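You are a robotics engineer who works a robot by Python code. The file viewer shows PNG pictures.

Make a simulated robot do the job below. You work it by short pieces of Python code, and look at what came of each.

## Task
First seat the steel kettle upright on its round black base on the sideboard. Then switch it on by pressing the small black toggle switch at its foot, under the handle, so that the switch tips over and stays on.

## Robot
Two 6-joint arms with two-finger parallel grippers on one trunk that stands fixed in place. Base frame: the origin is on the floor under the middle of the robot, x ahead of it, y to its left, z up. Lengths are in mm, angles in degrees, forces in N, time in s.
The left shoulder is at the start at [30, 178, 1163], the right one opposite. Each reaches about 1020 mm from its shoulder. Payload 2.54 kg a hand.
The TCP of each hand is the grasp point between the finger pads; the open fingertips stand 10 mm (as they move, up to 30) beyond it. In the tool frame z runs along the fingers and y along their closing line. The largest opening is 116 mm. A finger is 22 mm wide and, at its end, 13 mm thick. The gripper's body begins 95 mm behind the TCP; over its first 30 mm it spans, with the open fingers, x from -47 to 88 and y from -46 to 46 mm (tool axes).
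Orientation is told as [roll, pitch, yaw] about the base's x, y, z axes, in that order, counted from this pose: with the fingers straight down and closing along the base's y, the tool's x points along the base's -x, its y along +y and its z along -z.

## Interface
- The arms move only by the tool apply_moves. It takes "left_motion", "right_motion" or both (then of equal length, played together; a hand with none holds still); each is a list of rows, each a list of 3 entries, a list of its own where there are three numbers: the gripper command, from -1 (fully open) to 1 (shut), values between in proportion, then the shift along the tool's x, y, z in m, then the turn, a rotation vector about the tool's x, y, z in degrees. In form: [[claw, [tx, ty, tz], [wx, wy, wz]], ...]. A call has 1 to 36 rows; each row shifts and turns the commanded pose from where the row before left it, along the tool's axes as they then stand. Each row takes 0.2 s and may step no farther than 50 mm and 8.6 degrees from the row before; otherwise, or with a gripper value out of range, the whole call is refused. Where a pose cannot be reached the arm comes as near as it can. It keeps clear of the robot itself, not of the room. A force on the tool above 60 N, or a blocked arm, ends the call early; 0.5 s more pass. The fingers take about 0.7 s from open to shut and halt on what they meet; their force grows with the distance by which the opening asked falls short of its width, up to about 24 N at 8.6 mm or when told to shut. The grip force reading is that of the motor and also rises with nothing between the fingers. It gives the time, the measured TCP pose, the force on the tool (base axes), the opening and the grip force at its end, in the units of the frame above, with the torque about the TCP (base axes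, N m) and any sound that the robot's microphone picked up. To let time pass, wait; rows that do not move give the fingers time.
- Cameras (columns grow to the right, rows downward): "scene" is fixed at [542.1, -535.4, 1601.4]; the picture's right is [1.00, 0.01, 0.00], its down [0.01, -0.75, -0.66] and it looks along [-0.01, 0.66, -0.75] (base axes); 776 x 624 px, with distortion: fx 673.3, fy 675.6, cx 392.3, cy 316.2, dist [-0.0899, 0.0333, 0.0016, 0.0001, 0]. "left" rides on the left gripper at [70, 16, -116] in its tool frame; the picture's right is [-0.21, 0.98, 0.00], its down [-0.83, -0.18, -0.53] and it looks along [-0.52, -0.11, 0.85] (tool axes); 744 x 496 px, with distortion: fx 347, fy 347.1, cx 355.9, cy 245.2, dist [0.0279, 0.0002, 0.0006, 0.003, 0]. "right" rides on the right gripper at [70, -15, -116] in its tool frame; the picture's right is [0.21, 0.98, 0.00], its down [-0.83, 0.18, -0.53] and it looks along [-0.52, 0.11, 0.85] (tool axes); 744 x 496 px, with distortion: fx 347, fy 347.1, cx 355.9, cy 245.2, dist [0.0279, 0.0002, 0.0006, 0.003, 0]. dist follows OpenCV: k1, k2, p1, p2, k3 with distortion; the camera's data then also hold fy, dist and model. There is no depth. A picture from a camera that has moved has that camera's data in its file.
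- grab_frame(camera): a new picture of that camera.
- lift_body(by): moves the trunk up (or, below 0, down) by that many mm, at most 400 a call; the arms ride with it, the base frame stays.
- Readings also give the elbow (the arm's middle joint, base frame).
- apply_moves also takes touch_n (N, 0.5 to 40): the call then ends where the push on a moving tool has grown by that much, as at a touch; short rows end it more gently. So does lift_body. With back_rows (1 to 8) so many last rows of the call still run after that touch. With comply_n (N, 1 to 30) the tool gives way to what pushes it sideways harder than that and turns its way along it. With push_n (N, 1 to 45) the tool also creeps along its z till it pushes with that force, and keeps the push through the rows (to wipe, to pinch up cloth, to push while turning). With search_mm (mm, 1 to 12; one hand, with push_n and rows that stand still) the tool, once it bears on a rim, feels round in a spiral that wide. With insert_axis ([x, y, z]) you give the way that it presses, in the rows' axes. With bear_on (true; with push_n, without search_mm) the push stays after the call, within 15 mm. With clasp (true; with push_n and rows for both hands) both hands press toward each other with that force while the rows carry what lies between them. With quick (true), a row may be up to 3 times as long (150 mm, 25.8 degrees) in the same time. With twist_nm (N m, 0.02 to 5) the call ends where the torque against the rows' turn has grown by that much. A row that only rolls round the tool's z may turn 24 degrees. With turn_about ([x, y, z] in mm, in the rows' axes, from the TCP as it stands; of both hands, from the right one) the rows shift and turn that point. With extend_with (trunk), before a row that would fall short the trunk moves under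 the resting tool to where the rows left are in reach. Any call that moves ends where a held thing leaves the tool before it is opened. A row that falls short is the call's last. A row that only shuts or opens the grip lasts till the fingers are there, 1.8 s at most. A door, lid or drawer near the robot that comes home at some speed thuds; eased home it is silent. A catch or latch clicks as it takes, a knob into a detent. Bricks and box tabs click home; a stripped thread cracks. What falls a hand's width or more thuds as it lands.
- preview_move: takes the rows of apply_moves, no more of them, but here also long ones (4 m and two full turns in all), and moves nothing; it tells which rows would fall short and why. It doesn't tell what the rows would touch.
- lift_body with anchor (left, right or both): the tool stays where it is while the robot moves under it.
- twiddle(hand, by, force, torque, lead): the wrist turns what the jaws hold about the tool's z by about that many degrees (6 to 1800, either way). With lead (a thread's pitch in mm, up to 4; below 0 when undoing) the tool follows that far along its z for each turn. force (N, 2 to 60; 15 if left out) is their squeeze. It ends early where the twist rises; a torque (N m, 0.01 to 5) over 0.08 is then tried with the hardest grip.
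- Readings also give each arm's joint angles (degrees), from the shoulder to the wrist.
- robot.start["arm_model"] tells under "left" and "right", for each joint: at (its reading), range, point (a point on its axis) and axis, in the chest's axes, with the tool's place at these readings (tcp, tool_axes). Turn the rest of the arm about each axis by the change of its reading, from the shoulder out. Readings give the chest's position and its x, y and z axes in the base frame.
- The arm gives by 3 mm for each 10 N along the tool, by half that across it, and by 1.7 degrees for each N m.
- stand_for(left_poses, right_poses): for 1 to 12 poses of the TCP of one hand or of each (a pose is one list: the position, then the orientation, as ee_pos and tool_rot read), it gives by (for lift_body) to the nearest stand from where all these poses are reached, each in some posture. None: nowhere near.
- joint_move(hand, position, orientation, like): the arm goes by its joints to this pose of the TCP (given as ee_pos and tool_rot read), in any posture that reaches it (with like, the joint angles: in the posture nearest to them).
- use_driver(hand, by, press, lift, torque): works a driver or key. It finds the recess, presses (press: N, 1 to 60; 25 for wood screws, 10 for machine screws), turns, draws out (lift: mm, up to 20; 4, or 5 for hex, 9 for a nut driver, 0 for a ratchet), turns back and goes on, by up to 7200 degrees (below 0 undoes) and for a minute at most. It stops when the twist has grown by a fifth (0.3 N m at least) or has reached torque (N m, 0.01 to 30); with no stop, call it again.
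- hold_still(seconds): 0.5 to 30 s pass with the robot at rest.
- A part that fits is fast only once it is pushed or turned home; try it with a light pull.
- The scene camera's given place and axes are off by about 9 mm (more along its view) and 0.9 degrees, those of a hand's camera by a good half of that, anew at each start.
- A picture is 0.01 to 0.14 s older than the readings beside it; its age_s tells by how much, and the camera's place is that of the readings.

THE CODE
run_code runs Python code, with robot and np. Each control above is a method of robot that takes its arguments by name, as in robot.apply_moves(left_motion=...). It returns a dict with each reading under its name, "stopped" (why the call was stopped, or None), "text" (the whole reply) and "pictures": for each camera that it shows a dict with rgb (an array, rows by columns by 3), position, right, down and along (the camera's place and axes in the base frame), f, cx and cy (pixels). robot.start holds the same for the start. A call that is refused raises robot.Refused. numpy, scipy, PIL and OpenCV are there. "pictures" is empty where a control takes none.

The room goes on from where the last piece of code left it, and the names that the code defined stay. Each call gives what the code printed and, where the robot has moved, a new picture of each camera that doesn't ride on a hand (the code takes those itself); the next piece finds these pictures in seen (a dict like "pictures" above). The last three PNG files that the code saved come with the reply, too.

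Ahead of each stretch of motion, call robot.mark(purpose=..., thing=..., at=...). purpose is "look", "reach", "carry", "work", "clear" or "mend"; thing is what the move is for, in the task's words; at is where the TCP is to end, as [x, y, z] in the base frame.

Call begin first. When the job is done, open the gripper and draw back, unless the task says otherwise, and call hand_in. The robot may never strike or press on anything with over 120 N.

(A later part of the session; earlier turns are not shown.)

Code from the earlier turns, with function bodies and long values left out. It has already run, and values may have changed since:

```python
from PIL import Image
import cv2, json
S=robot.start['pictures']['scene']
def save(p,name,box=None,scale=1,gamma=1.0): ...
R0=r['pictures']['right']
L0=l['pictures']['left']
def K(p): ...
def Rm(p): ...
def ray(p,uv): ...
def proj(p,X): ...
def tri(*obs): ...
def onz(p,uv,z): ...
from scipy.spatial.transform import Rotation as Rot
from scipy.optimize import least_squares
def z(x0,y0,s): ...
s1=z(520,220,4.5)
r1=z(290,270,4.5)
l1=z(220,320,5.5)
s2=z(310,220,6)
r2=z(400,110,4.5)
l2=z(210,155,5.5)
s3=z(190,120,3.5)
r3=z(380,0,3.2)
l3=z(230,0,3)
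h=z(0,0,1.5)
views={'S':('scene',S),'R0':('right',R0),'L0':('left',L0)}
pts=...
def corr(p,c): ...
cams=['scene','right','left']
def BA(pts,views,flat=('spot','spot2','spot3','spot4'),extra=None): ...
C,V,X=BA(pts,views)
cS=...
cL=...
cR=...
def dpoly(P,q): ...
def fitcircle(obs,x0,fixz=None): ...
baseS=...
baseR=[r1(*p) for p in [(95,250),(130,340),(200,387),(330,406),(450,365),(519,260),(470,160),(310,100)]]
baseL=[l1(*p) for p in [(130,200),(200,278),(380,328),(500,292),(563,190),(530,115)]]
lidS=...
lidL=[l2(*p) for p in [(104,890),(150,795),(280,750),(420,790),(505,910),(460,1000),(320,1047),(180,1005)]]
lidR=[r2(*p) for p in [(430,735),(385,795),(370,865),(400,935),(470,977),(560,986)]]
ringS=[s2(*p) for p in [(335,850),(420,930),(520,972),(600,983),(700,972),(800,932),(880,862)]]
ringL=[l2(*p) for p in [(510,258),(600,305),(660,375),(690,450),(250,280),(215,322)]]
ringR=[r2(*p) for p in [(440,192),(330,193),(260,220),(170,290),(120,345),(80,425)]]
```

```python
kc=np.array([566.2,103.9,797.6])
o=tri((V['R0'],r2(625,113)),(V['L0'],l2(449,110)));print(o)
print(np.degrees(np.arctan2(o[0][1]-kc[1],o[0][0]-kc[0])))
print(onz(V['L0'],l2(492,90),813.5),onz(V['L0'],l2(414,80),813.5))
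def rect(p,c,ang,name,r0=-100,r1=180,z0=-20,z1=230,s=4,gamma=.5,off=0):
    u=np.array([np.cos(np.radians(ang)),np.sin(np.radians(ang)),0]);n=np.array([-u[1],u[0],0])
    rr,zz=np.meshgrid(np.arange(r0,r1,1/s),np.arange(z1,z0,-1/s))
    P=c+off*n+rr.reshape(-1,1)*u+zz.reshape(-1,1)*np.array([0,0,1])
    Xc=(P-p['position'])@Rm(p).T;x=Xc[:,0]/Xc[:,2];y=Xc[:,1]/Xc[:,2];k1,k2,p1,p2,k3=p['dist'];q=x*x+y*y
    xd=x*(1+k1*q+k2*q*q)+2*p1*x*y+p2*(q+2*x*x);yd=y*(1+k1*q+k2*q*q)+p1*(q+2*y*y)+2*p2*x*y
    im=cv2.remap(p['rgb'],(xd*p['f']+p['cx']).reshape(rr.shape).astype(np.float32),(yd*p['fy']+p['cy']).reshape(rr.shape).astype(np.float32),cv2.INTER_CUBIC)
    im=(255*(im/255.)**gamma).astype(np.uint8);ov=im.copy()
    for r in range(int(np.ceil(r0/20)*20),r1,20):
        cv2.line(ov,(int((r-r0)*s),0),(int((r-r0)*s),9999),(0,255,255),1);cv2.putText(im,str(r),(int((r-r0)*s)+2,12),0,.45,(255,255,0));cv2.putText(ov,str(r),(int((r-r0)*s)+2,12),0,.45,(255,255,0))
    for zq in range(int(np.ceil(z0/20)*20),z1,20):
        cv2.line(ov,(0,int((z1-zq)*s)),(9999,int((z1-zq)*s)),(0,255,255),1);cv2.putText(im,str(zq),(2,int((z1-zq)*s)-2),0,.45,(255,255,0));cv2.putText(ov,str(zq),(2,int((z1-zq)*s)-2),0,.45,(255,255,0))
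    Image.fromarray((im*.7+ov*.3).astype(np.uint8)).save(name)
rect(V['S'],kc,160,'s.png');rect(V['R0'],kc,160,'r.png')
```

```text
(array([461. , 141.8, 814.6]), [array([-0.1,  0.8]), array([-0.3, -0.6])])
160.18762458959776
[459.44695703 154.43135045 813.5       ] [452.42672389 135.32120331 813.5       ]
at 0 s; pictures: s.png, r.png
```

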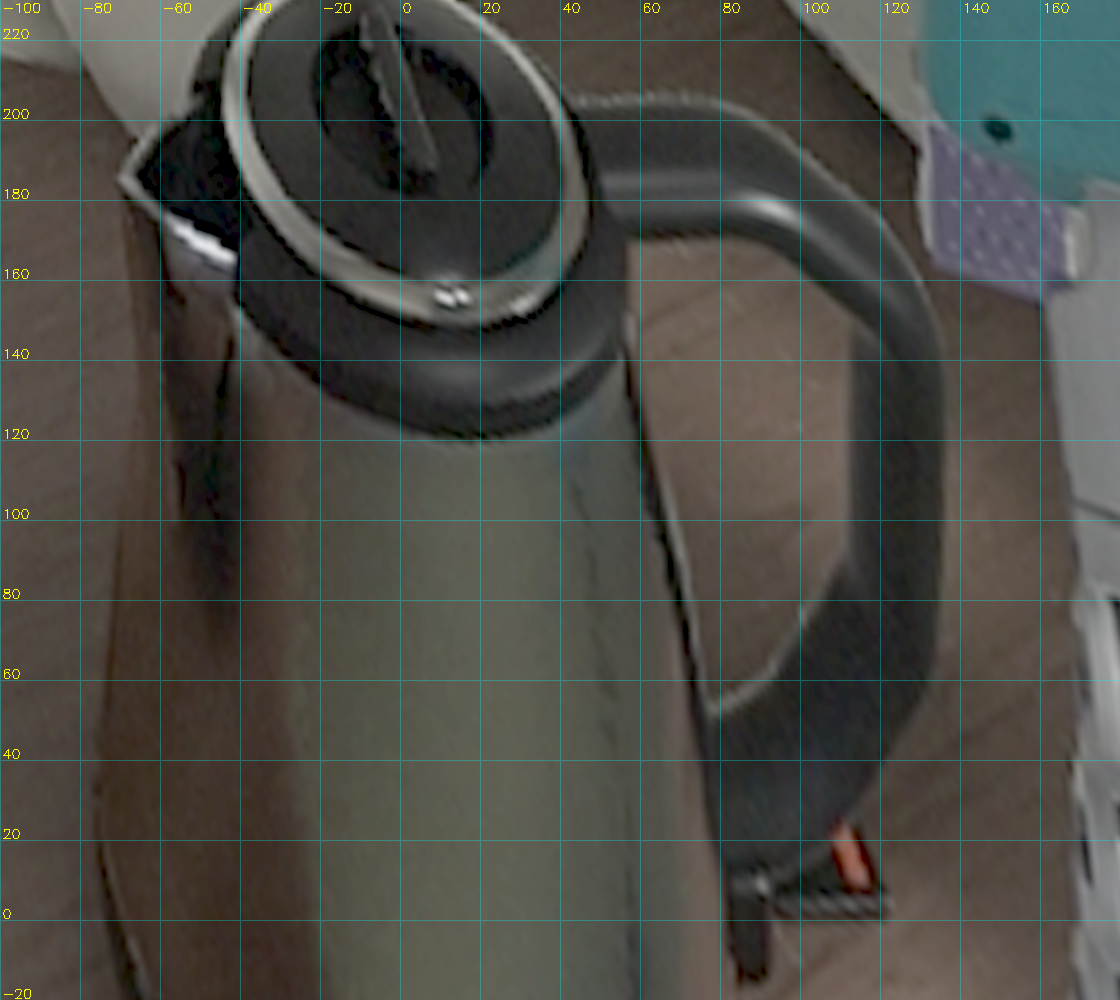

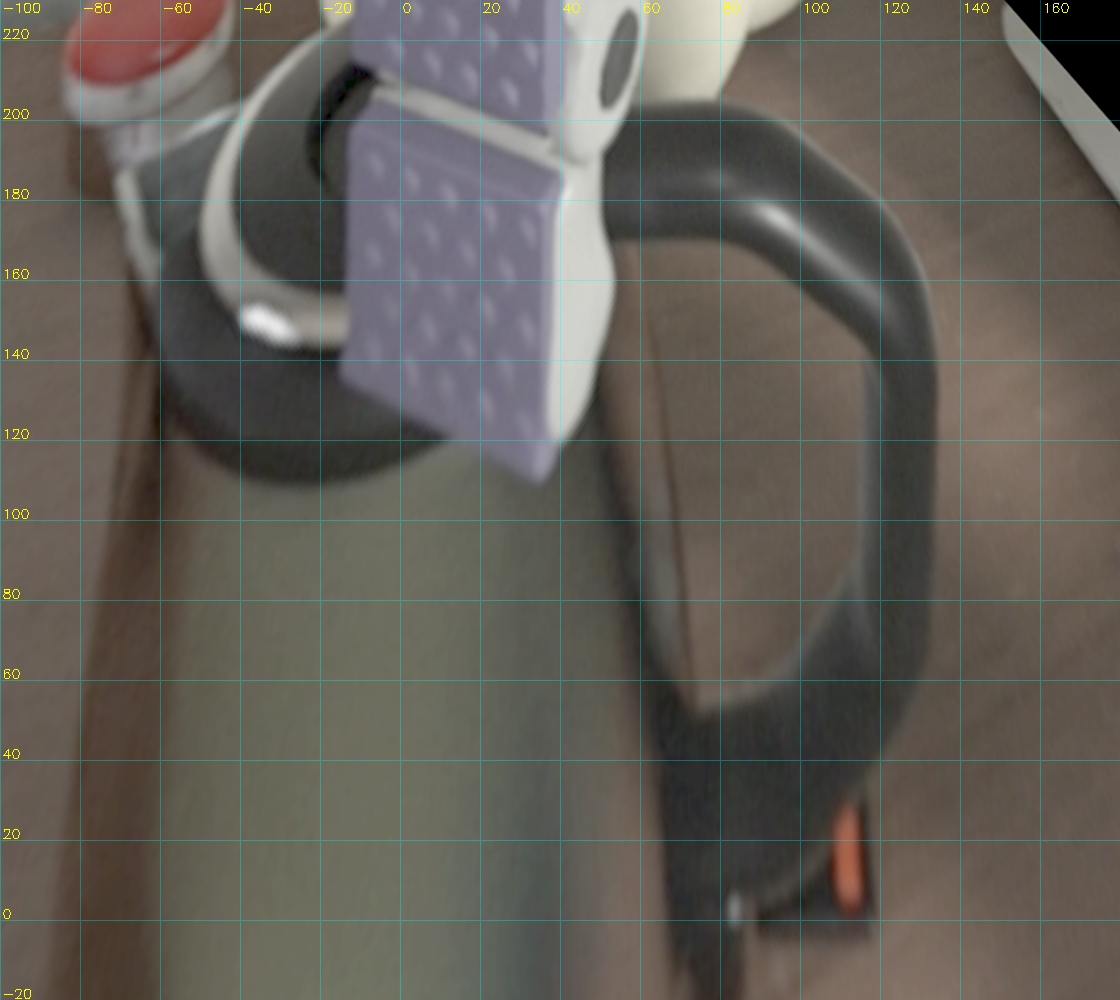

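```python
save(R0,'r.png',(0,130,250,496),3.2,0.8); save(R0,'r2.png',(480,200,744,496),4,0.8); save(L0,'l.png',(494,150,744,496),3.4,0.8)
```

```text
at 0 s; pictures: r.png, r2.png, l.png
```

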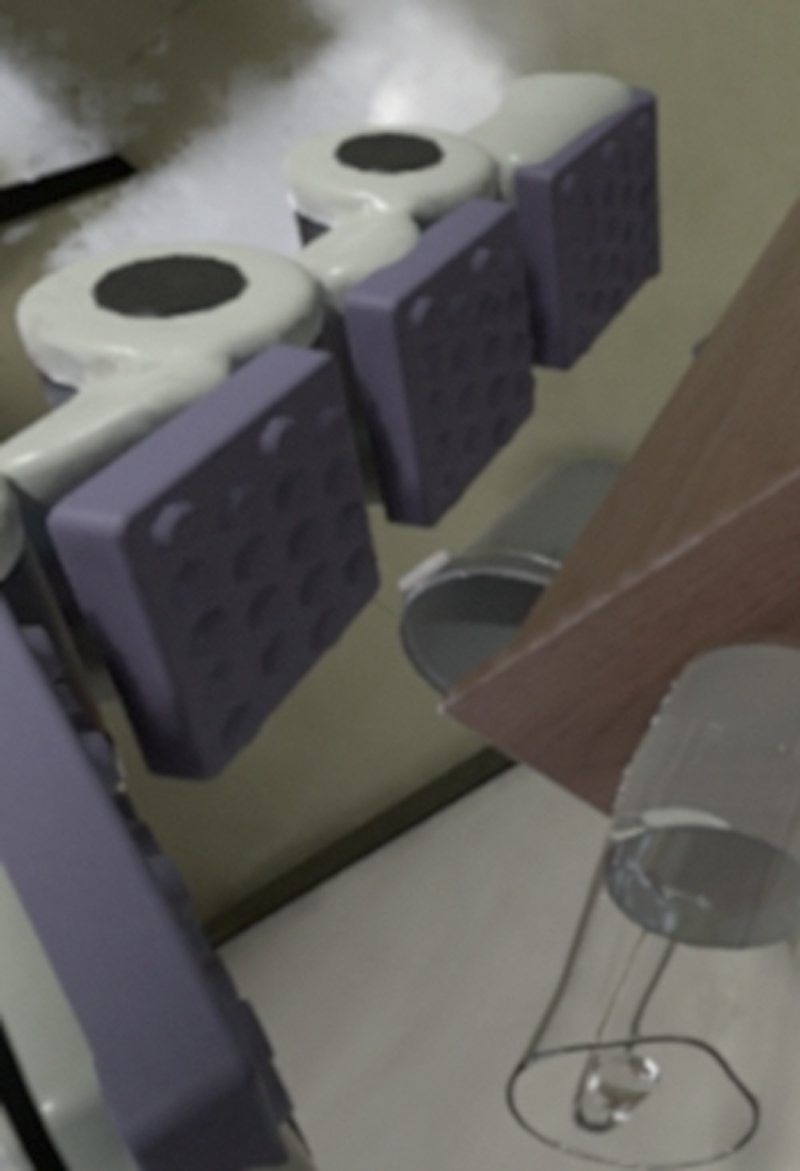

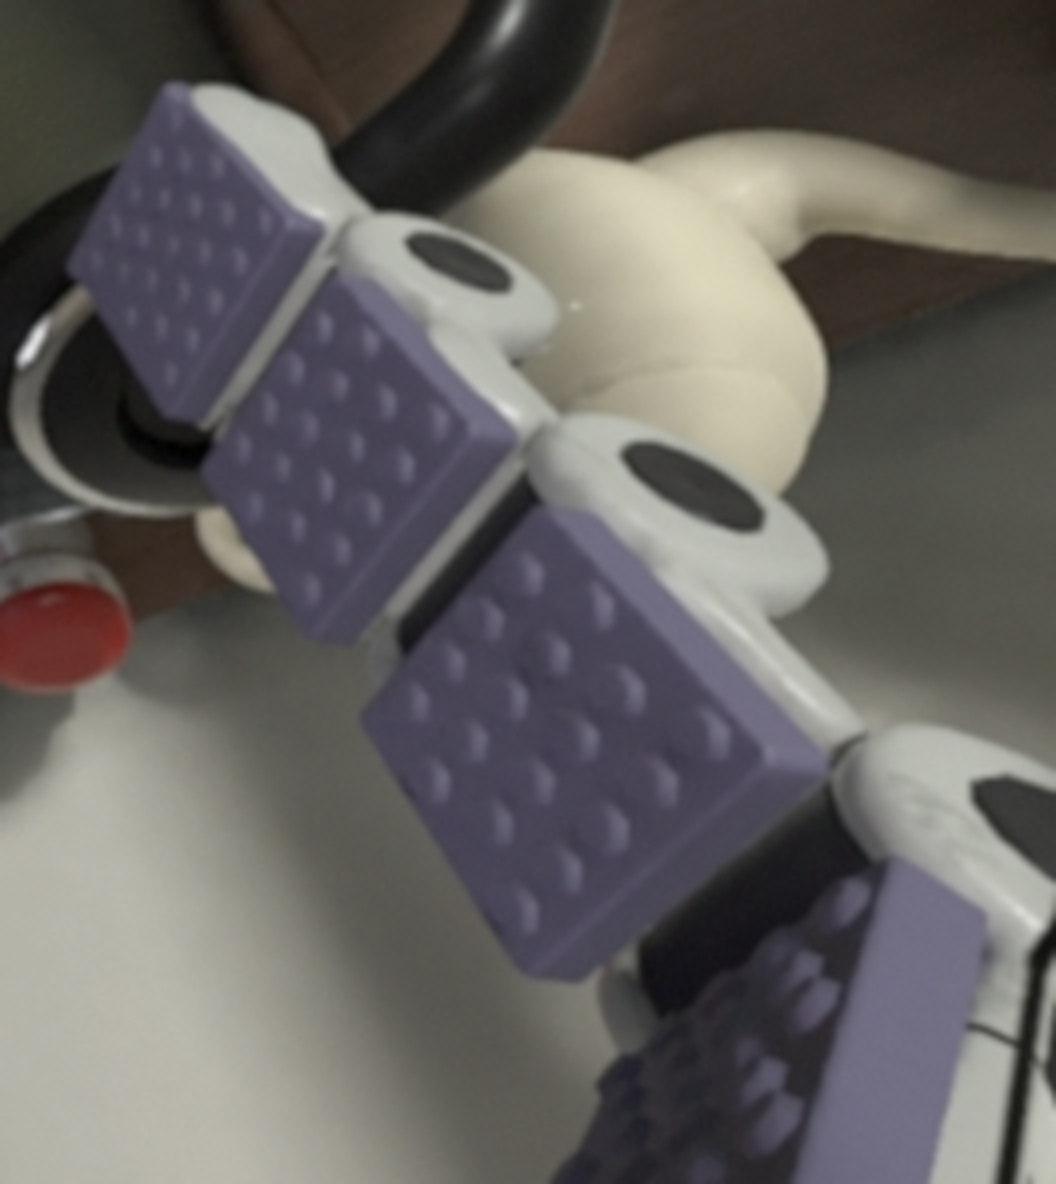

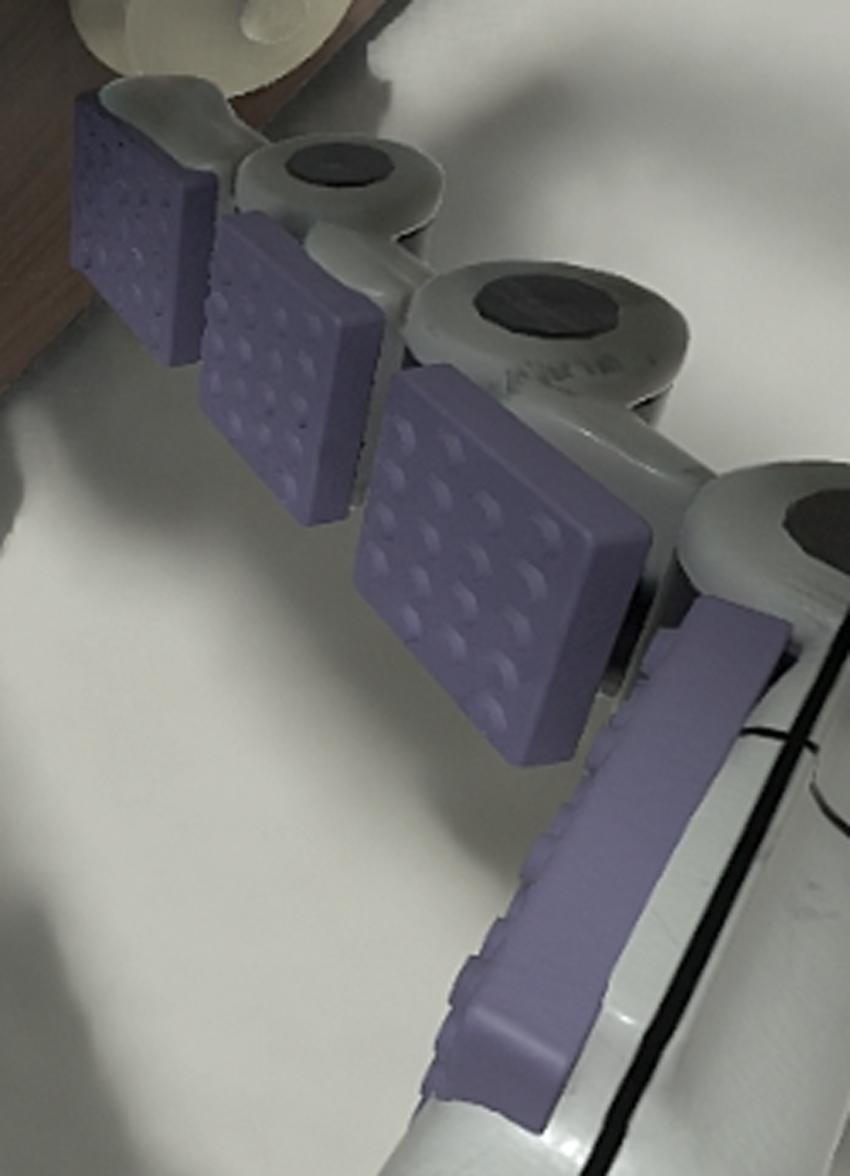

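```python
D0=np.diag([-1.,1,-1])
def T(rpy): return Rot.from_euler('xyz',rpy,degrees=True).as_matrix()@D0
def rpy(R): return Rot.from_matrix(R@D0).as_euler('xyz',degrees=True)
def toolcam(p,st,hand):
    R=T(st[hand+'_tool_rot']);t=np.array(st[hand+'_ee_pos']);q=dict(p)
    q['position']=R.T@(p['position']-t);q['right'],q['down'],q['along']=Rm(p)@R;return q
tR=toolcam(R0,robot.start,'right');tL=toolcam(L0,robot.start,'left');print(tR['position'],tL['position'])
a=z(0,130,3.2);b=z(480,200,4);c=z(494,150,3.4)
def mir(p):
    q=dict(p);return q
fa=[a(*p) for p in [(656,95),(661,270),(551,172),(566,366),(512,207),(535,408),(394,300),(432,524),(331,353),(380,588),(124,526),(210,778)]]
fb=[b(*p) for p in [(166,82),(68,272),(290,224),(176,420),(338,272),(200,468),(472,430),(320,640),(542,508),(360,718),(767,757),(530,976)]]
fc=[c(*p) for p in [(77,96),(70,262),(186,178),(172,366),(220,220),(199,405),(346,318),(308,524),(396,374),(353,585),(594,535),(516,764)]]
for A,B,Cc in zip(fa,fb,fc):
    o1,d1=ray(tR,A);o1=o1*[1,-1,1];d1=d1*[1,-1,1];o2,d2=ray(tR,B)
    t=np.linalg.lstsq(np.c_[d1,-d2],o2-o1,rcond=None)[0]
    o3,d3=ray(tL,Cc)
    print((o1+t[0]*d1).round(1),(o2+t[1]*d2).round(1),tri((tR,B),(tL,Cc))[0],'| y=58',[(o+d*(58-o[1])/d[1]).round(1) for o,d in((o1,d1),(o2,d2),(o3,d3))])
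```

```text
[  67.97362822  -17.31830707 -116.68154141] [  69.17030844   16.42040283 -113.87944855]
[14.5 63.7 10.4] [16.1 63.6 11.1] [16.8 59.2  1. ] | y=58 [array([21.1, 58. , -5.1]), array([19.7, 58. ,  2.3]), array([16.6, 58. , -6.2])]
[-7.6 62.6  8.4] [-7.  62.6  8.7] [-6.9 61.2  4.8] | y=58 [array([ 0.1, 58. , -4.3]), array([-2.7, 58. ,  1.5]), array([-2.3, 58. , -5.6])]
[ 14.8  64.7 -14.4] [ 15.6  64.6 -14. ] [ 17.   60.1 -21.5] | y=58 [array([ 22.3,  58. , -28.8]), array([ 19.8,  58. , -22.3]), array([ 18.4,  58. , -28. ])]
[ -5.6  63.  -17.6] [ -5.2  63.  -17.2] [ -4.1  61.  -20.9] | y=58 [array([  2.4,  58. , -28.4]), array([ -0.7,  58. , -23.4]), array([  0.2,  58. , -28.3])]
[ 15.   64.4 -22.9] [ 16.2  64.3 -22.1] [ 18.9  57.8 -31.6] | y=58 [array([ 22.1,  58. , -35.6]), array([ 20.2,  58. , -29.4]), array([ 17.5,  58. , -33.6])]
[ -7.4  63.7 -23.1] [ -6.4  63.7 -22.2] [ -4.3  60.6 -26.9] | y=58 [array([  1.9,  58. , -34.6]), array([ -1.2,  58. , -28.9]), array([ -0.4,  58. , -33.2])]
[ 15.2  64.6 -41. ] [ 15.8  64.6 -40.6] [ 18.9  58.5 -47.4] | y=58 [array([ 22.6,  58. , -51.7]), array([ 20. ,  58. , -46.7]), array([ 18.7,  58. , -49.4])]
[ -4.3  62.3 -44.3] [ -3.8  62.3 -43.7] [ -1.3  59.3 -46.7] | y=58 [array([  2.6,  58. , -51.2]), array([  0.1,  58. , -47.7]), array([  0.7,  58. , -49.1])]
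[ 15.2  64.6 -48.9] [ 15.9  64.6 -48.3] [ 20.5  56.5 -55.9] | y=58 [array([ 22.5,  58. , -58.3]), array([ 20.1,  58. , -53.8]), array([ 18. ,  58. , -54.6])]
[ -6.2  63.3 -50.3] [ -5.4  63.3 -49.3] [ -1.6  59.1 -52.9] | y=58 [array([  2.4,  58. , -57.9]), array([ -0.5,  58. , -53.7]), array([  0.2,  58. , -54.5])]
[ 15.9  63.9 -68.2] [ 16.6  63.8 -67.4] [ 22.   55.4 -72.4] | y=58 [array([ 22.4,  58. , -74.3]), array([ 20.3,  58. , -70.9]), array([ 18.9,  58. , -69.6])]
[ -4.9  63.1 -68.9] [ -4.5  63.  -68.2] [  0.6  58.1 -70.3] | y=58 [array([  3.1,  58. , -74.2]), array([  0.1,  58. , -71.3]), array([  1.3,  58. , -69.4])]
at 0 s; pictures: none, as the robot has not moved
```

```python
st=robot.start;R=T(st['right_tool_rot']);t=np.array(st['right_ee_pos'])
for P in [(11,58,10),(-11,58,10),(11,-58,10),(-11,-58,10),(11,-71,10),(-11,-71,10)]:
    uv=proj(V['S'],t+R@np.array(P))[0];print(P,uv.round(1),((uv-[260,210]+.5)*7-.5).round(0))
save(S,'s.png',(260,210,340,360),7,0.7); save(L0,'l.png',(20,220,270,496),4,0.8)
```

```text
(11, 58, 10) [304.9 251.2] [317. 292.]
(-11, 58, 10) [325.9 251.5] [465. 294.]
(11, -58, 10) [292.1 337.5] [228. 896.]
(-11, -58, 10) [315.7 337.9] [393. 898.]
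(11, -71, 10) [290.5 348.5] [216. 973.]
(-11, -71, 10) [314.4 348.9] [384. 976.]
at 0 s; pictures: s.png, l.png
```

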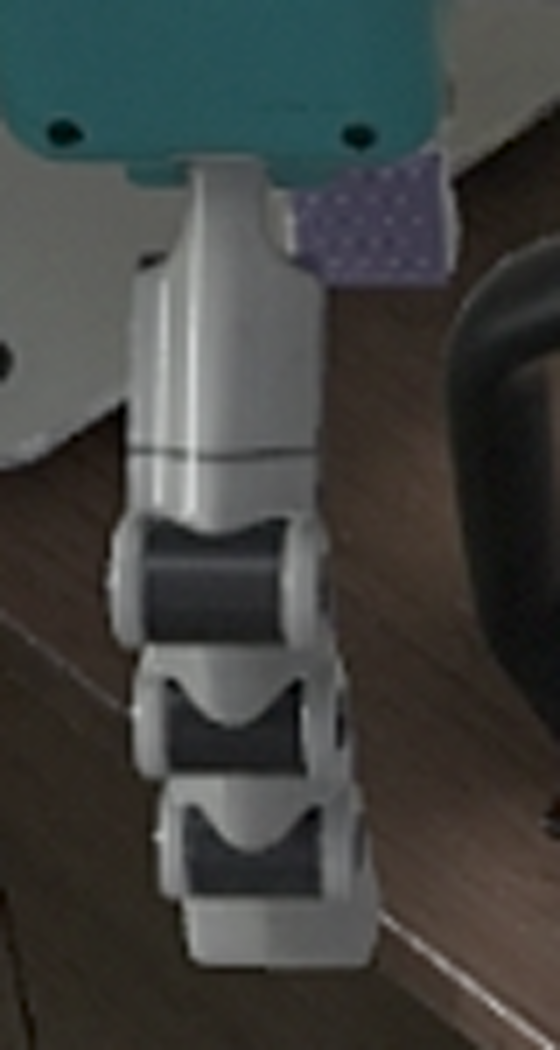

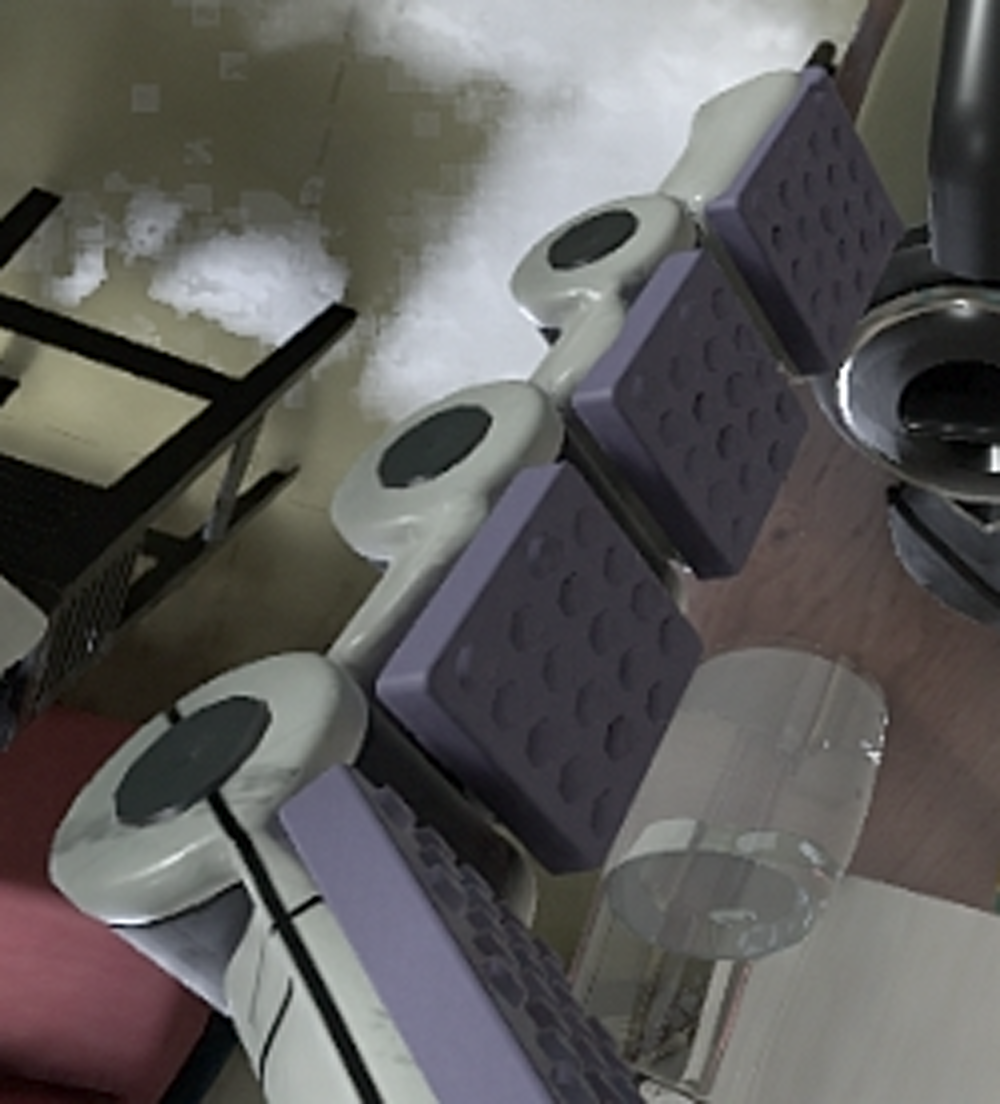

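```python
d=z(20,220,4);e=z(260,210,7)
fd=[d(*p) for p in [(826,68),(906,232),(738,203),(828,372),(700,253),(808,423),(613,401),(735,575),(566,462),(703,647),(428,688),(600,868)]]
def BA2(pts,views,flat=('spot','spot2','spot3','spot4'),show=True):
    names=list(pts);vn=[v for v in views if views[v][0]!='scene']
    X0=[tri(*[(views[v][1],uv) for v,uv in pts[n].items()])[0] for n in names]
    nv=len(vn);k=18+12+1+6+6*nv
    def un(x):
        C={c:x[6*i:6*i+6] for i,c in enumerate(cams)}
        E=dict(zip(vn,x[37:k].reshape(-1,6)))
        V={v:corr(p,C[c]+E.get(v,0)) for v,(c,p) in views.items()}
        return C,E,V,dict(zip(names,x[k:].reshape(-1,3)))
    def f(x):
        C,E,V,X=un(x);res=[]
        for n in names:
            for v,uv in pts[n].items(): res+=list((proj(V[v],X[n])[0]-uv)/0.6)
        res+=list(C['scene']/[4.5,4.5,7,.52,.52,.52])
        for c in cams[1:]: res+=list(C[c]/[3,3,4.5,.35,.35,.35])
        for v in E: res+=list(E[v]/[.5,.5,.5,.08,.08,.08])
        zz=np.array([X[n][2] for n in flat]); res+=list((zz-zz.mean())/0.5)
        w=x[18:24];zs=x[24:30];y=x[30];off=x[31:37].reshape(2,3)
        res+=[(zs[0]-10)/1,(y-58.5)/1]+list(off.ravel()/1.2)
        G=lambda s:np.array([[sx*w[i],s*y,zs[i]] for i in range(6) for sx in (1,-1)])
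        for hand,v,o,obs in (('right','R0',off[0],((-1,fa),(1,fb))),('left','L0',off[1],((1,fc),(-1,fd)))):
            R=T(st[hand+'_tool_rot']);t=np.array(st[hand+'_ee_pos'])+o
            for s,uv in obs: res+=list(((proj(V[v],G(s)@R.T+t)-np.array(uv))/1.5).ravel())
            if hand=='right':
                res+=list((proj(V['S'],t+R@G(1)[1])[0]-e(448,284))/.6)
                res+=[(proj(V['S'],t+R@np.array([0,-70,10]))[0][0]-e(283,965)[0])/.6]
        return np.array(res)
    s=least_squares(f,np.r_[np.zeros(18),[10]*6,[10,-15,-22,-42,-49,-68],58,np.zeros(6+6*nv),np.ravel(X0)],loss='soft_l1',f_scale=2)
    C,E,V,X=un(s.x);print('cost',s.cost,s.x[18:37].round(1))
    for c in C: print(c,C[c].round(2))
    for n in names: print(n,X[n].round(1),{v:(proj(V[v],X[n])[0]-uv).round(1).tolist() for v,uv in pts[n].items()})
    return C,V,X
C,V,X=BA2(pts,views)
print('base',fitcircle([(V['S'],baseS),(V['R0'],baseR),(V['L0'],baseL)],np.array([828,1,812,77.]))[0])
print('lid',fitcircle([(V['S'],lidS),(V['R0'],lidR),(V['L0'],lidL)],np.array([570,100,995,43.]))[0])
print('ring',fitcircle([(V['S'],ringS),(V['R0'],ringR),(V['L0'],ringL)],np.array([570,100,812,75.]))[0])
```

```text
cost 46.96622490279637 [ 10.8  10.5  10.5  10.4  10.5  10.4   9.9 -13.9 -20.8 -38.3 -45.2 -62.5
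  59.6  -1.   -0.6  -0.4   0.3   0.9   0.5]
scene [ 3.590e+00 -3.900e+00  1.057e+01 -1.000e-02  1.400e-01  2.000e-02]
right [-0.86  2.11 11.67 -0.12  0.06 -0.44]
left [-4.86  0.66 -1.91 -0.15  0.16 -0.35]
peg [ 8.237e+02 -5.000e-01  8.245e+02] {'S': [0.2, 0.2], 'R0': [0.7, -0.1], 'L0': [-0.4, 0.1]}
plug [1052.2   98.9  939.8] {'S': [-0.4, 0.3], 'R0': [-0.5, 0.3], 'L0': [0.7, 0.2]}
red [803.3 220.1 850.7] {'S': [0.0, 0.4], 'R0': [0.3, 0.6], 'L0': [-0.2, -0.4]}
spot [908.7 125.3 797.6] {'S': [-0.2, -0.2], 'R0': [0.0, 0.2], 'L0': [-0.3, 0.2]}
spot2 [1036.9   97.5  797.6] {'S': [-0.1, -0.7], 'R0': [-0.3, 0.1], 'L0': [-0.5, 0.2]}
spot3 [359.5 216.  798.1] {'R0': [-0.5, -0.0], 'L0': [0.5, -0.5]}
spot4 [718.1 -20.1 797.9] {'S': [0.1, 0.4], 'R0': [0.5, -0.1]}
swc [453.1 133.4 814.9] {'S': [-0.1, 0.4], 'R0': [0.3, -0.1], 'L0': [0.1, 0.4]}
spout [631.1  78.6 982.8] {'S': [0.2, -0.7], 'R0': [-0.2, -0.5], 'L0': [-0.0, 0.2]}
tknob [626.  308.5 945.5] {'S': [-0.1, 0.1], 'L0': [0.1, 0.1]}
tspout [522.5 374.5 913.3] {'S': [0.1, -0.1], 'L0': [-0.0, -0.1]}
sknob [487.6 487.1 891.7] {'S': [0.2, -0.1], 'L0': [-0.1, -0.1]}
T [309.5 269.7 821.6] {'S': [0.1, -0.0], 'L0': [-0.0, -0.0]}
h1a [376.2 119.5 660.8] {'S': [-0.0, 0.1], 'R0': [0.0, -0.3], 'L0': [0.2, 0.4]}
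h1b [499.8   8.4 660.5] {'S': [-0.3, 0.0], 'R0': [-0.1, 0.6], 'L0': [-0.0, -0.3]}
h2a [375.1 118.3 428.1] {'S': [0.2, -0.1], 'R0': [-0.0, -0.2]}
base [ 8.244e+02 -7.000e-01  8.085e+02  7.990e+01]
lid [566.8 102.  992.8  42.5]
ring [564.6 101.7 822.2  75.6]
at 0 s; pictures: none, as the robot has not moved
```

```python
from scipy.spatial.transform import Slerp
from scipy.interpolate import CubicSpline, PchipInterpolator
cur=robot.start
def claw(w): return float(np.clip(1-2*w/116,-1,1))
def pose(s=None,hand='left'):
    s=s or cur;return np.array(s[hand+'_ee_pos'],float),T(s[hand+'_tool_rot'])
def path(wps,n,g,start=None,ease=True):
    p0,Ra=start or pose()
    P=np.array([p0]+[w[0] for w in wps],float);Rs=Rot.from_matrix([Ra]+[w[1] for w in wps])
    dd=np.linalg.norm(np.diff(P,axis=0),axis=1)+np.degrees((Rs[:-1].inv()*Rs[1:]).magnitude())*2+1e-6
    s=np.r_[0,np.cumsum(dd)]/dd.sum();s[-1]=1
    t=np.linspace(0,1,n+1);u=(1-np.cos(np.pi*t))/2 if ease else t
    Q=PchipInterpolator(s,P)(u);RR=Slerp(s,Rs)(np.clip(u,0,1)).as_matrix()
    rows=[]
    for i in range(n):
        gi=g(Q[i+1],i) if callable(g) else g
        rows.append([float(gi),(RR[i].T@(Q[i+1]-Q[i])/1000).tolist(),Rot.from_matrix(RR[i].T@RR[i+1]).as_rotvec(degrees=True).tolist()])
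    return rows
def show(r):
    print({k:r[k] for k in r if k.startswith('left') or k in('t','stopped','right_ee_pos','chest position')})
def go(rows,**kw):
    global cur
    cur=robot.apply_moves(left_motion=rows,**kw);print(cur['text']);return cur
kc=np.array([565.6,101.8,797.7]);ang=160.0
U=lambda a:np.array([np.cos(np.radians(a)),np.sin(np.radians(a)),0]);Z=np.array([0,0,1.])
bc=np.array([824.1,-0.6,808.5])
Rg=T([0,0,ang-180]);pre=kc+76*U(ang)+250*Z
Rp=T([0,-38,ang-180]);print(Rp[:,2])
print(robot.stand_for(left_poses=[list(kc+75*U(ang)+154*Z)+[0,0,-20],list(bc+75*U(ang)+154*Z)+[0,0,-20],list(bc+75*U(ang)+230*Z)+[0,0,-20],list(bc+118*U(ang)+5*Z-30*Rp[:,2])+[0,-38,-20]])['text'])
rows=path([(pre,Rg)],10,claw(62))
print(robot.preview_move(left_motion=rows)['text'])
robot.mark(purpose='reach',thing='steel kettle',at=(kc+75*U(ang)+154*Z).tolist())
go(rows)
L1=robot.grab_frame(camera='left')['pictures']['left'];st1=cur
save(L1,'l.png',None,1.6,0.7)
```

```text
[ 0.57853255 -0.21056863 -0.78801075]
by: None
every row is in reach
t: 3.2
left_ee_pos: [494.3, 127.3, 1050.6]
left_tool_rot: [0.2, 0.0, -19.8]
left_wrist_force: [0.8, -0.4, 0.7]
left_moment: [-0.03, 0.01, -0.02]
left_gripper_width: 61.9
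left_grasp_force: 0.1
left_joint angles: [-6.4, 17.8, 0.0, 128.2, -0.2, 89.9, -13.4]
left_elbow: [136.7, 166.4, 1499.2]
right_ee_pos: [457.1, -82.1, 1130.2]
right_tool_rot: [0.0, 0.1, -0.1]
right_wrist_force: [0.2, -0.4, -0.6]
right_moment: [0.01, -0.01, 0.01]
right_gripper_width: 116.1
right_grasp_force: 0.0
right_joint angles: [-12.9, 6.6, 0.0, 114.7, 0.0, 90.0, 12.9]
right_elbow: [68.1, -168.5, 1513.7]
left joints allow a turn about the tool's z of: [150.0, -180.0]
trunk travel left (down, up): [-211.0, 329.0]
chest position: [3.0, 0.7, 1161.5]
chest axes: [[1.0, 0.0, -0.0024], [0.0, 1.0, -0.0001], [0.0024, 0.0001, 1.0]]
at 3 s; pictures: scene, l.png
```

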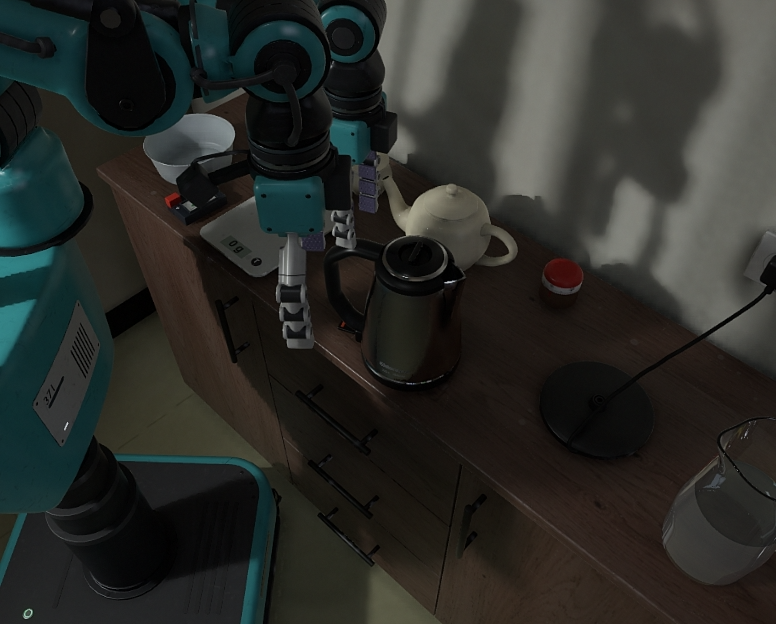

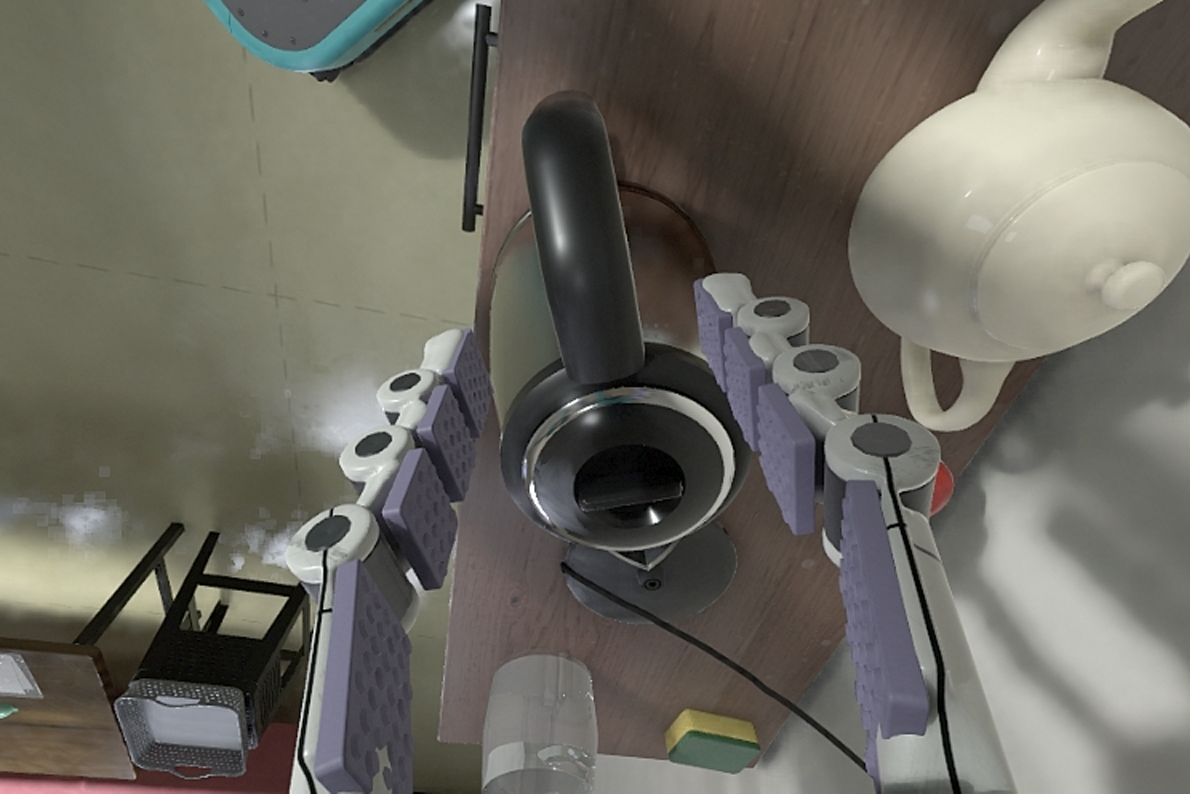

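```python
R1=robot.grab_frame(camera='right')['pictures']['right'];print(R1['position'],R0['position'],R1['along'],R0['along'])
print(toolcam(L1,st1,'left')['position'],toolcam(R1,st1,'right')['position'])
def prev(p,R):
    p0,Ra=pose();return robot.preview_move(left_motion=[[0,(Ra.T@(p-p0)/1000).tolist(),Rot.from_matrix(Ra.T@R).as_rotvec(degrees=True).tolist()]])['text']
for n,p,R in [('grasp',kc+75*U(ang)+154*Z,Rg),('place',bc+75*U(ang)+154*Z,Rg),('above',bc+75*U(ang)+190*Z,Rg),('above2',bc+75*U(ang)+230*Z,Rg),('press',bc+118*U(ang)+5*Z-30*Rp[:,2],Rp)]:
    print(n,p.round(),robot.stand_for(left_poses=[list(p)+list(rpy(R))])['text'],'|',prev(p,R))
```

```text
[ 389.7  -95.9 1247.3] [ 390.4  -95.9 1246.9] [ 0.5206  0.1134 -0.8462] [ 0.5192  0.1128 -0.8472]
[  69.87060837   16.16267557 -114.14427714] [  67.58008714  -13.91761411 -116.98222873]
grasp [495. 127. 952.] by: 0.0 | every row is in reach
place [754.  25. 962.] by: 0.0 | every row is in reach
above [754.  25. 998.] by: 100.0 | every row is in reach
above2 [ 754.   25. 1038.] by: 100.0 | every row is in reach
press [696.  46. 837.] by: 0.0 | every row is in reach
at 3 s; pictures: scene
```

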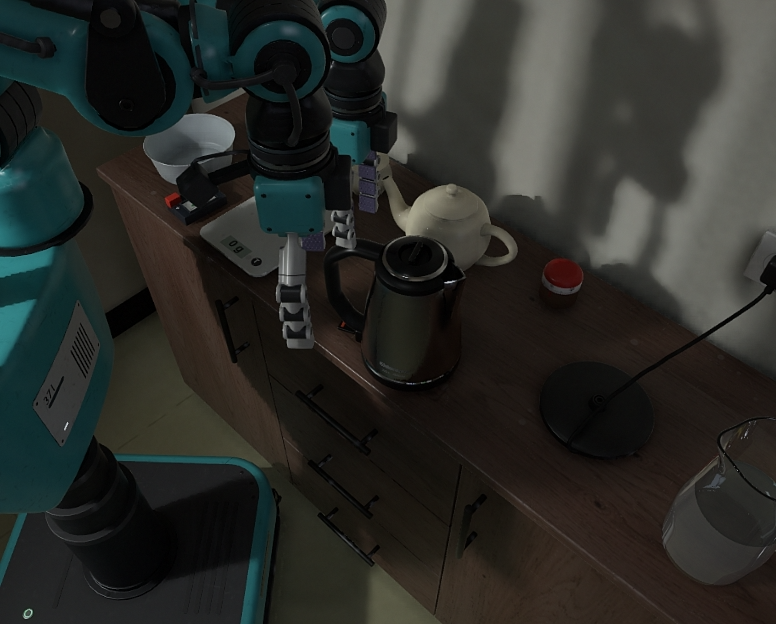

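```python
q=z(0,0,1.6)
views['L1']=('left',L1)
for n,uv in {'peg':(652,584),'spout':(648,569),'h1a':(484,5),'h1b':(468,230),'spot4':(517,601)}.items(): pts[n]['L1']=q(*uv)
C,V,X=BA2(pts,views)
lidL1=[q(*p) for p in [(521,468),(545,420),(620,387),(690,398),(735,460),(715,510),(630,551),(560,530)]]
ringL1=[q(*p) for p in [(620,186),(660,198),(700,235),(529,210),(503,245)]]
print('base',fitcircle([(V['S'],baseS),(V['R0'],baseR),(V['L0'],baseL)],np.array([828,1,812,77.]))[0])
print('lid',fitcircle([(V['S'],lidS),(V['R0'],lidR),(V['L0'],lidL),(V['L1'],lidL1)],np.array([570,100,995,43.])))
print('ring',fitcircle([(V['S'],ringS),(V['R0'],ringR),(V['L0'],ringL),(V['L1'],ringL1)],np.array([570,100,812,75.])))
def loc(P,c=None,a=None):
    c=kc if c is None else c;a=ang if a is None else a;d=np.array(P)-c;return np.array([d@U(a),d@U(a+90),d[2]]).round(1)
for uv,zz in [((563,360),985),((644,355),985),((548,290),985),((632,275),985),((524,150),950),((606,130),950),((500,455),972),((690,352),972)]: print(loc(onz(V['L1'],q(*uv),zz)))
print(prev(bc+55*U(ang)+230*Z,Rg))
```

```text
cost 359.23090865583674 [ 10.8  10.6  10.5  10.4  10.5  10.4   9.9 -14.  -20.9 -38.4 -45.3 -62.6
  59.7  -0.9  -0.5   0.1   0.3   0.4   0.1]
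scene [ 3.33 -4.05 12.03 -0.06  0.12  0.13]
right [-8.900e-01  2.380e+00  1.116e+01 -5.000e-02 -1.000e-02 -4.400e-01]
left [-5.6   0.2  -1.54 -0.14  0.1  -0.27]
peg [8.238e+02 8.000e-01 8.257e+02] {'S': [0.4, 0.1], 'R0': [1.1, -0.1], 'L0': [-0.1, 0.1], 'L1': [-0.6, 0.1]}
plug [1050.9   99.4  941.8] {'S': [-0.3, 0.3], 'R0': [-0.3, 0.1], 'L0': [0.5, 0.3]}
red [802.7 220.3 852.6] {'S': [0.1, 0.4], 'R0': [0.4, 0.4], 'L0': [-0.2, -0.3]}
spot [907.1 125.3 800.9] {'S': [-0.3, -0.4], 'R0': [0.1, 0.4], 'L0': [-0.7, 0.5]}
spot2 [1035.    97.7  800.9] {'S': [-0.2, -0.8], 'R0': [-0.2, 0.3], 'L0': [-0.8, 0.5]}
spot3 [360.  215.4 801.3] {'R0': [-0.1, 0.1], 'L0': [-0.0, -0.2]}
spot4 [716.9 -22.4 802.1] {'S': [-0.1, 1.3], 'R0': [-1.2, 0.1], 'L1': [31.0, -61.5]}
swc [453.3 133.7 816.2] {'S': [-0.1, 0.4], 'R0': [0.2, -0.1], 'L0': [0.1, 0.4]}
spout [631.   79.1 983.6] {'S': [0.3, -0.6], 'R0': [-0.1, -1.0], 'L0': [0.1, 0.1], 'L1': [-0.0, 0.2]}
tknob [625.5 308.3 946.7] {'S': [-0.1, 0.1], 'L0': [0.1, 0.1]}
tspout [522.2 374.  914.6] {'S': [0.0, -0.0], 'L0': [-0.0, -0.0]}
sknob [487.3 486.2 893.2] {'S': [0.1, -0.1], 'L0': [-0.1, -0.1]}
T [310.1 269.3 822.8] {'S': [0.1, -0.0], 'L0': [-0.0, -0.1]}
h1a [376.8 120.7 661. ] {'S': [0.1, -0.0], 'R0': [0.2, -0.2], 'L0': [0.8, 0.0], 'L1': [-0.5, 0.3]}
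h1b [500.6   9.2 661.6] {'S': [-0.2, 0.1], 'R0': [-0.0, 0.7], 'L0': [0.2, -0.4], 'L1': [-0.3, -0.0]}
h2a [375.9 119.3 428.9] {'S': [0.2, -0.1], 'R0': [-0.0, -0.2]}
base [8.240e+02 1.000e-01 8.103e+02 7.980e+01]
lid (array([566.9, 102.6, 993.5,  42.5]), array([-0.9,  0.2, -0.5, -0.1,  0.8,  0.6,  0.8, -0.3,  0.3, -0.4, -0.8,
       -0.5, -0.2, -0.3, -0.7, -0.9,  0.4,  1. , -0.1,  0.1,  0.2,  0.9,
       -0.3, -0.5, -0.4,  0.2,  0.6, -0.2, -0.5,  0.4, -0.9,  1.9]))
ring (array([564.5, 102.2, 822.7,  75.1]), array([-0.2,  0. , -0. , -0. ,  0.2,  0.1, -0.5, -0.6, -1. , -0.2,  1.4,
        0.4, -1.2,  0.6,  0.1,  0.4,  0.1, -0.2,  1.1, -0. , -0.2,  0.2,
       -1.1,  1. ]))
[ 51.8  13.3 187.3]
[ 47.4 -16.3 187.3]
[ 79.6  12.3 187.3]
[ 78.7 -16.7 187.3]
[119.8  12.6 152.3]
[119.8 -17.3 152.3]
[  4.4  52.7 174.3]
[ 37.6 -34.5 174.3]
every row is in reach
at 3 s; pictures: scene
```

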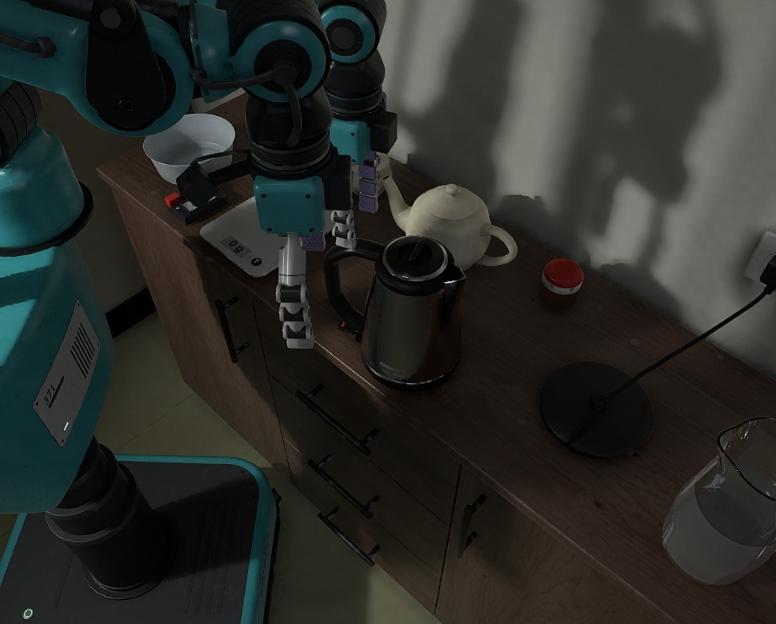

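```python
del pts['spot4']['L1']
import io,contextlib
with contextlib.redirect_stdout(io.StringIO()): C,V,X=BA2(pts,views)
print({n:X[n].round(1) for n in ('peg','spot','swc','spout')})
B=fitcircle([(V['S'],baseS),(V['R0'],baseR),(V['L0'],baseL)],np.array([828,1,812,77.]))[0]
Ld=fitcircle([(V['S'],lidS),(V['R0'],lidR),(V['L0'],lidL),(V['L1'],lidL1)],np.array([570,100,995,43.]))[0]
Rn=fitcircle([(V['S'],ringS),(V['R0'],ringR),(V['L0'],ringL),(V['L1'],ringL1)],np.array([570,100,812,75.]))[0]
np.set_printoptions(suppress=True);print(B,Ld,Rn)
kc=np.array([565.8,102.3,798.]);ang=159.3
cmd=(pre,Rg)
Rg=T([0,0,ang-180]);gp=kc+74*U(ang)+154*Z
go(path([(gp,Rg)],8,claw(62),start=cmd));cmd=(gp,Rg)
L2=robot.grab_frame(camera='left')['pictures']['left'];R2=robot.grab_frame(camera='right')['pictures']['right'];S2=robot.grab_frame(camera='scene')['pictures']['scene']
save(L2,'l.png',None,1.5,0.7);save(R2,'r.png',(400,110,660,350),4,0.6);save(S2,'s.png',(310,220,480,400),5,0.5)
```

```text
{'peg': array([ 8.236e+02, -3.000e-01,  8.258e+02]), 'spot': array([908.4, 125.2, 798.9]), 'swc': array([453.6, 133.2, 815.7]), 'spout': array([631. ,  78.3, 983.6])}
[824.2  -0.6 809.8  79.8] [567.1 101.9 993.3  42.4] [564.6 101.4 822.1  74.9]
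t: 5.2
left_ee_pos: [496.4, 127.9, 952.2]
left_tool_rot: [0.1, 0.2, -20.8]
left_wrist_force: [-0.2, 0.5, -0.2]
left_moment: [-0.03, -0.04, -0.03]
left_gripper_width: 61.5
left_grasp_force: 0.0
left_joint angles: [-6.3, 30.4, 0.0, 144.9, -0.2, 90.0, -14.5]
left_elbow: [208.3, 156.9, 1469.0]
right_ee_pos: [457.2, -82.2, 1130.1]
right_tool_rot: [0.0, 0.1, -0.1]
right_wrist_force: [0.2, 0.3, 0.0]
right_moment: [0.0, 0.0, -0.02]
right_gripper_width: 116.1
right_grasp_force: 0.1
right_joint angles: [-12.9, 6.5, 0.0, 114.7, 0.0, 90.0, 12.9]
right_elbow: [68.1, -168.5, 1513.7]
left joints allow a turn about the tool's z of: [150.0, -180.0]
trunk travel left (down, up): [-211.0, 329.0]
chest position: [3.3, 0.7, 1161.5]
chest axes: [[1.0, 0.0, -0.0027], [0.0, 1.0, -0.0001], [0.0027, 0.0001, 1.0]]
at 5 s; pictures: scene, l.png, r.png, s.png
```

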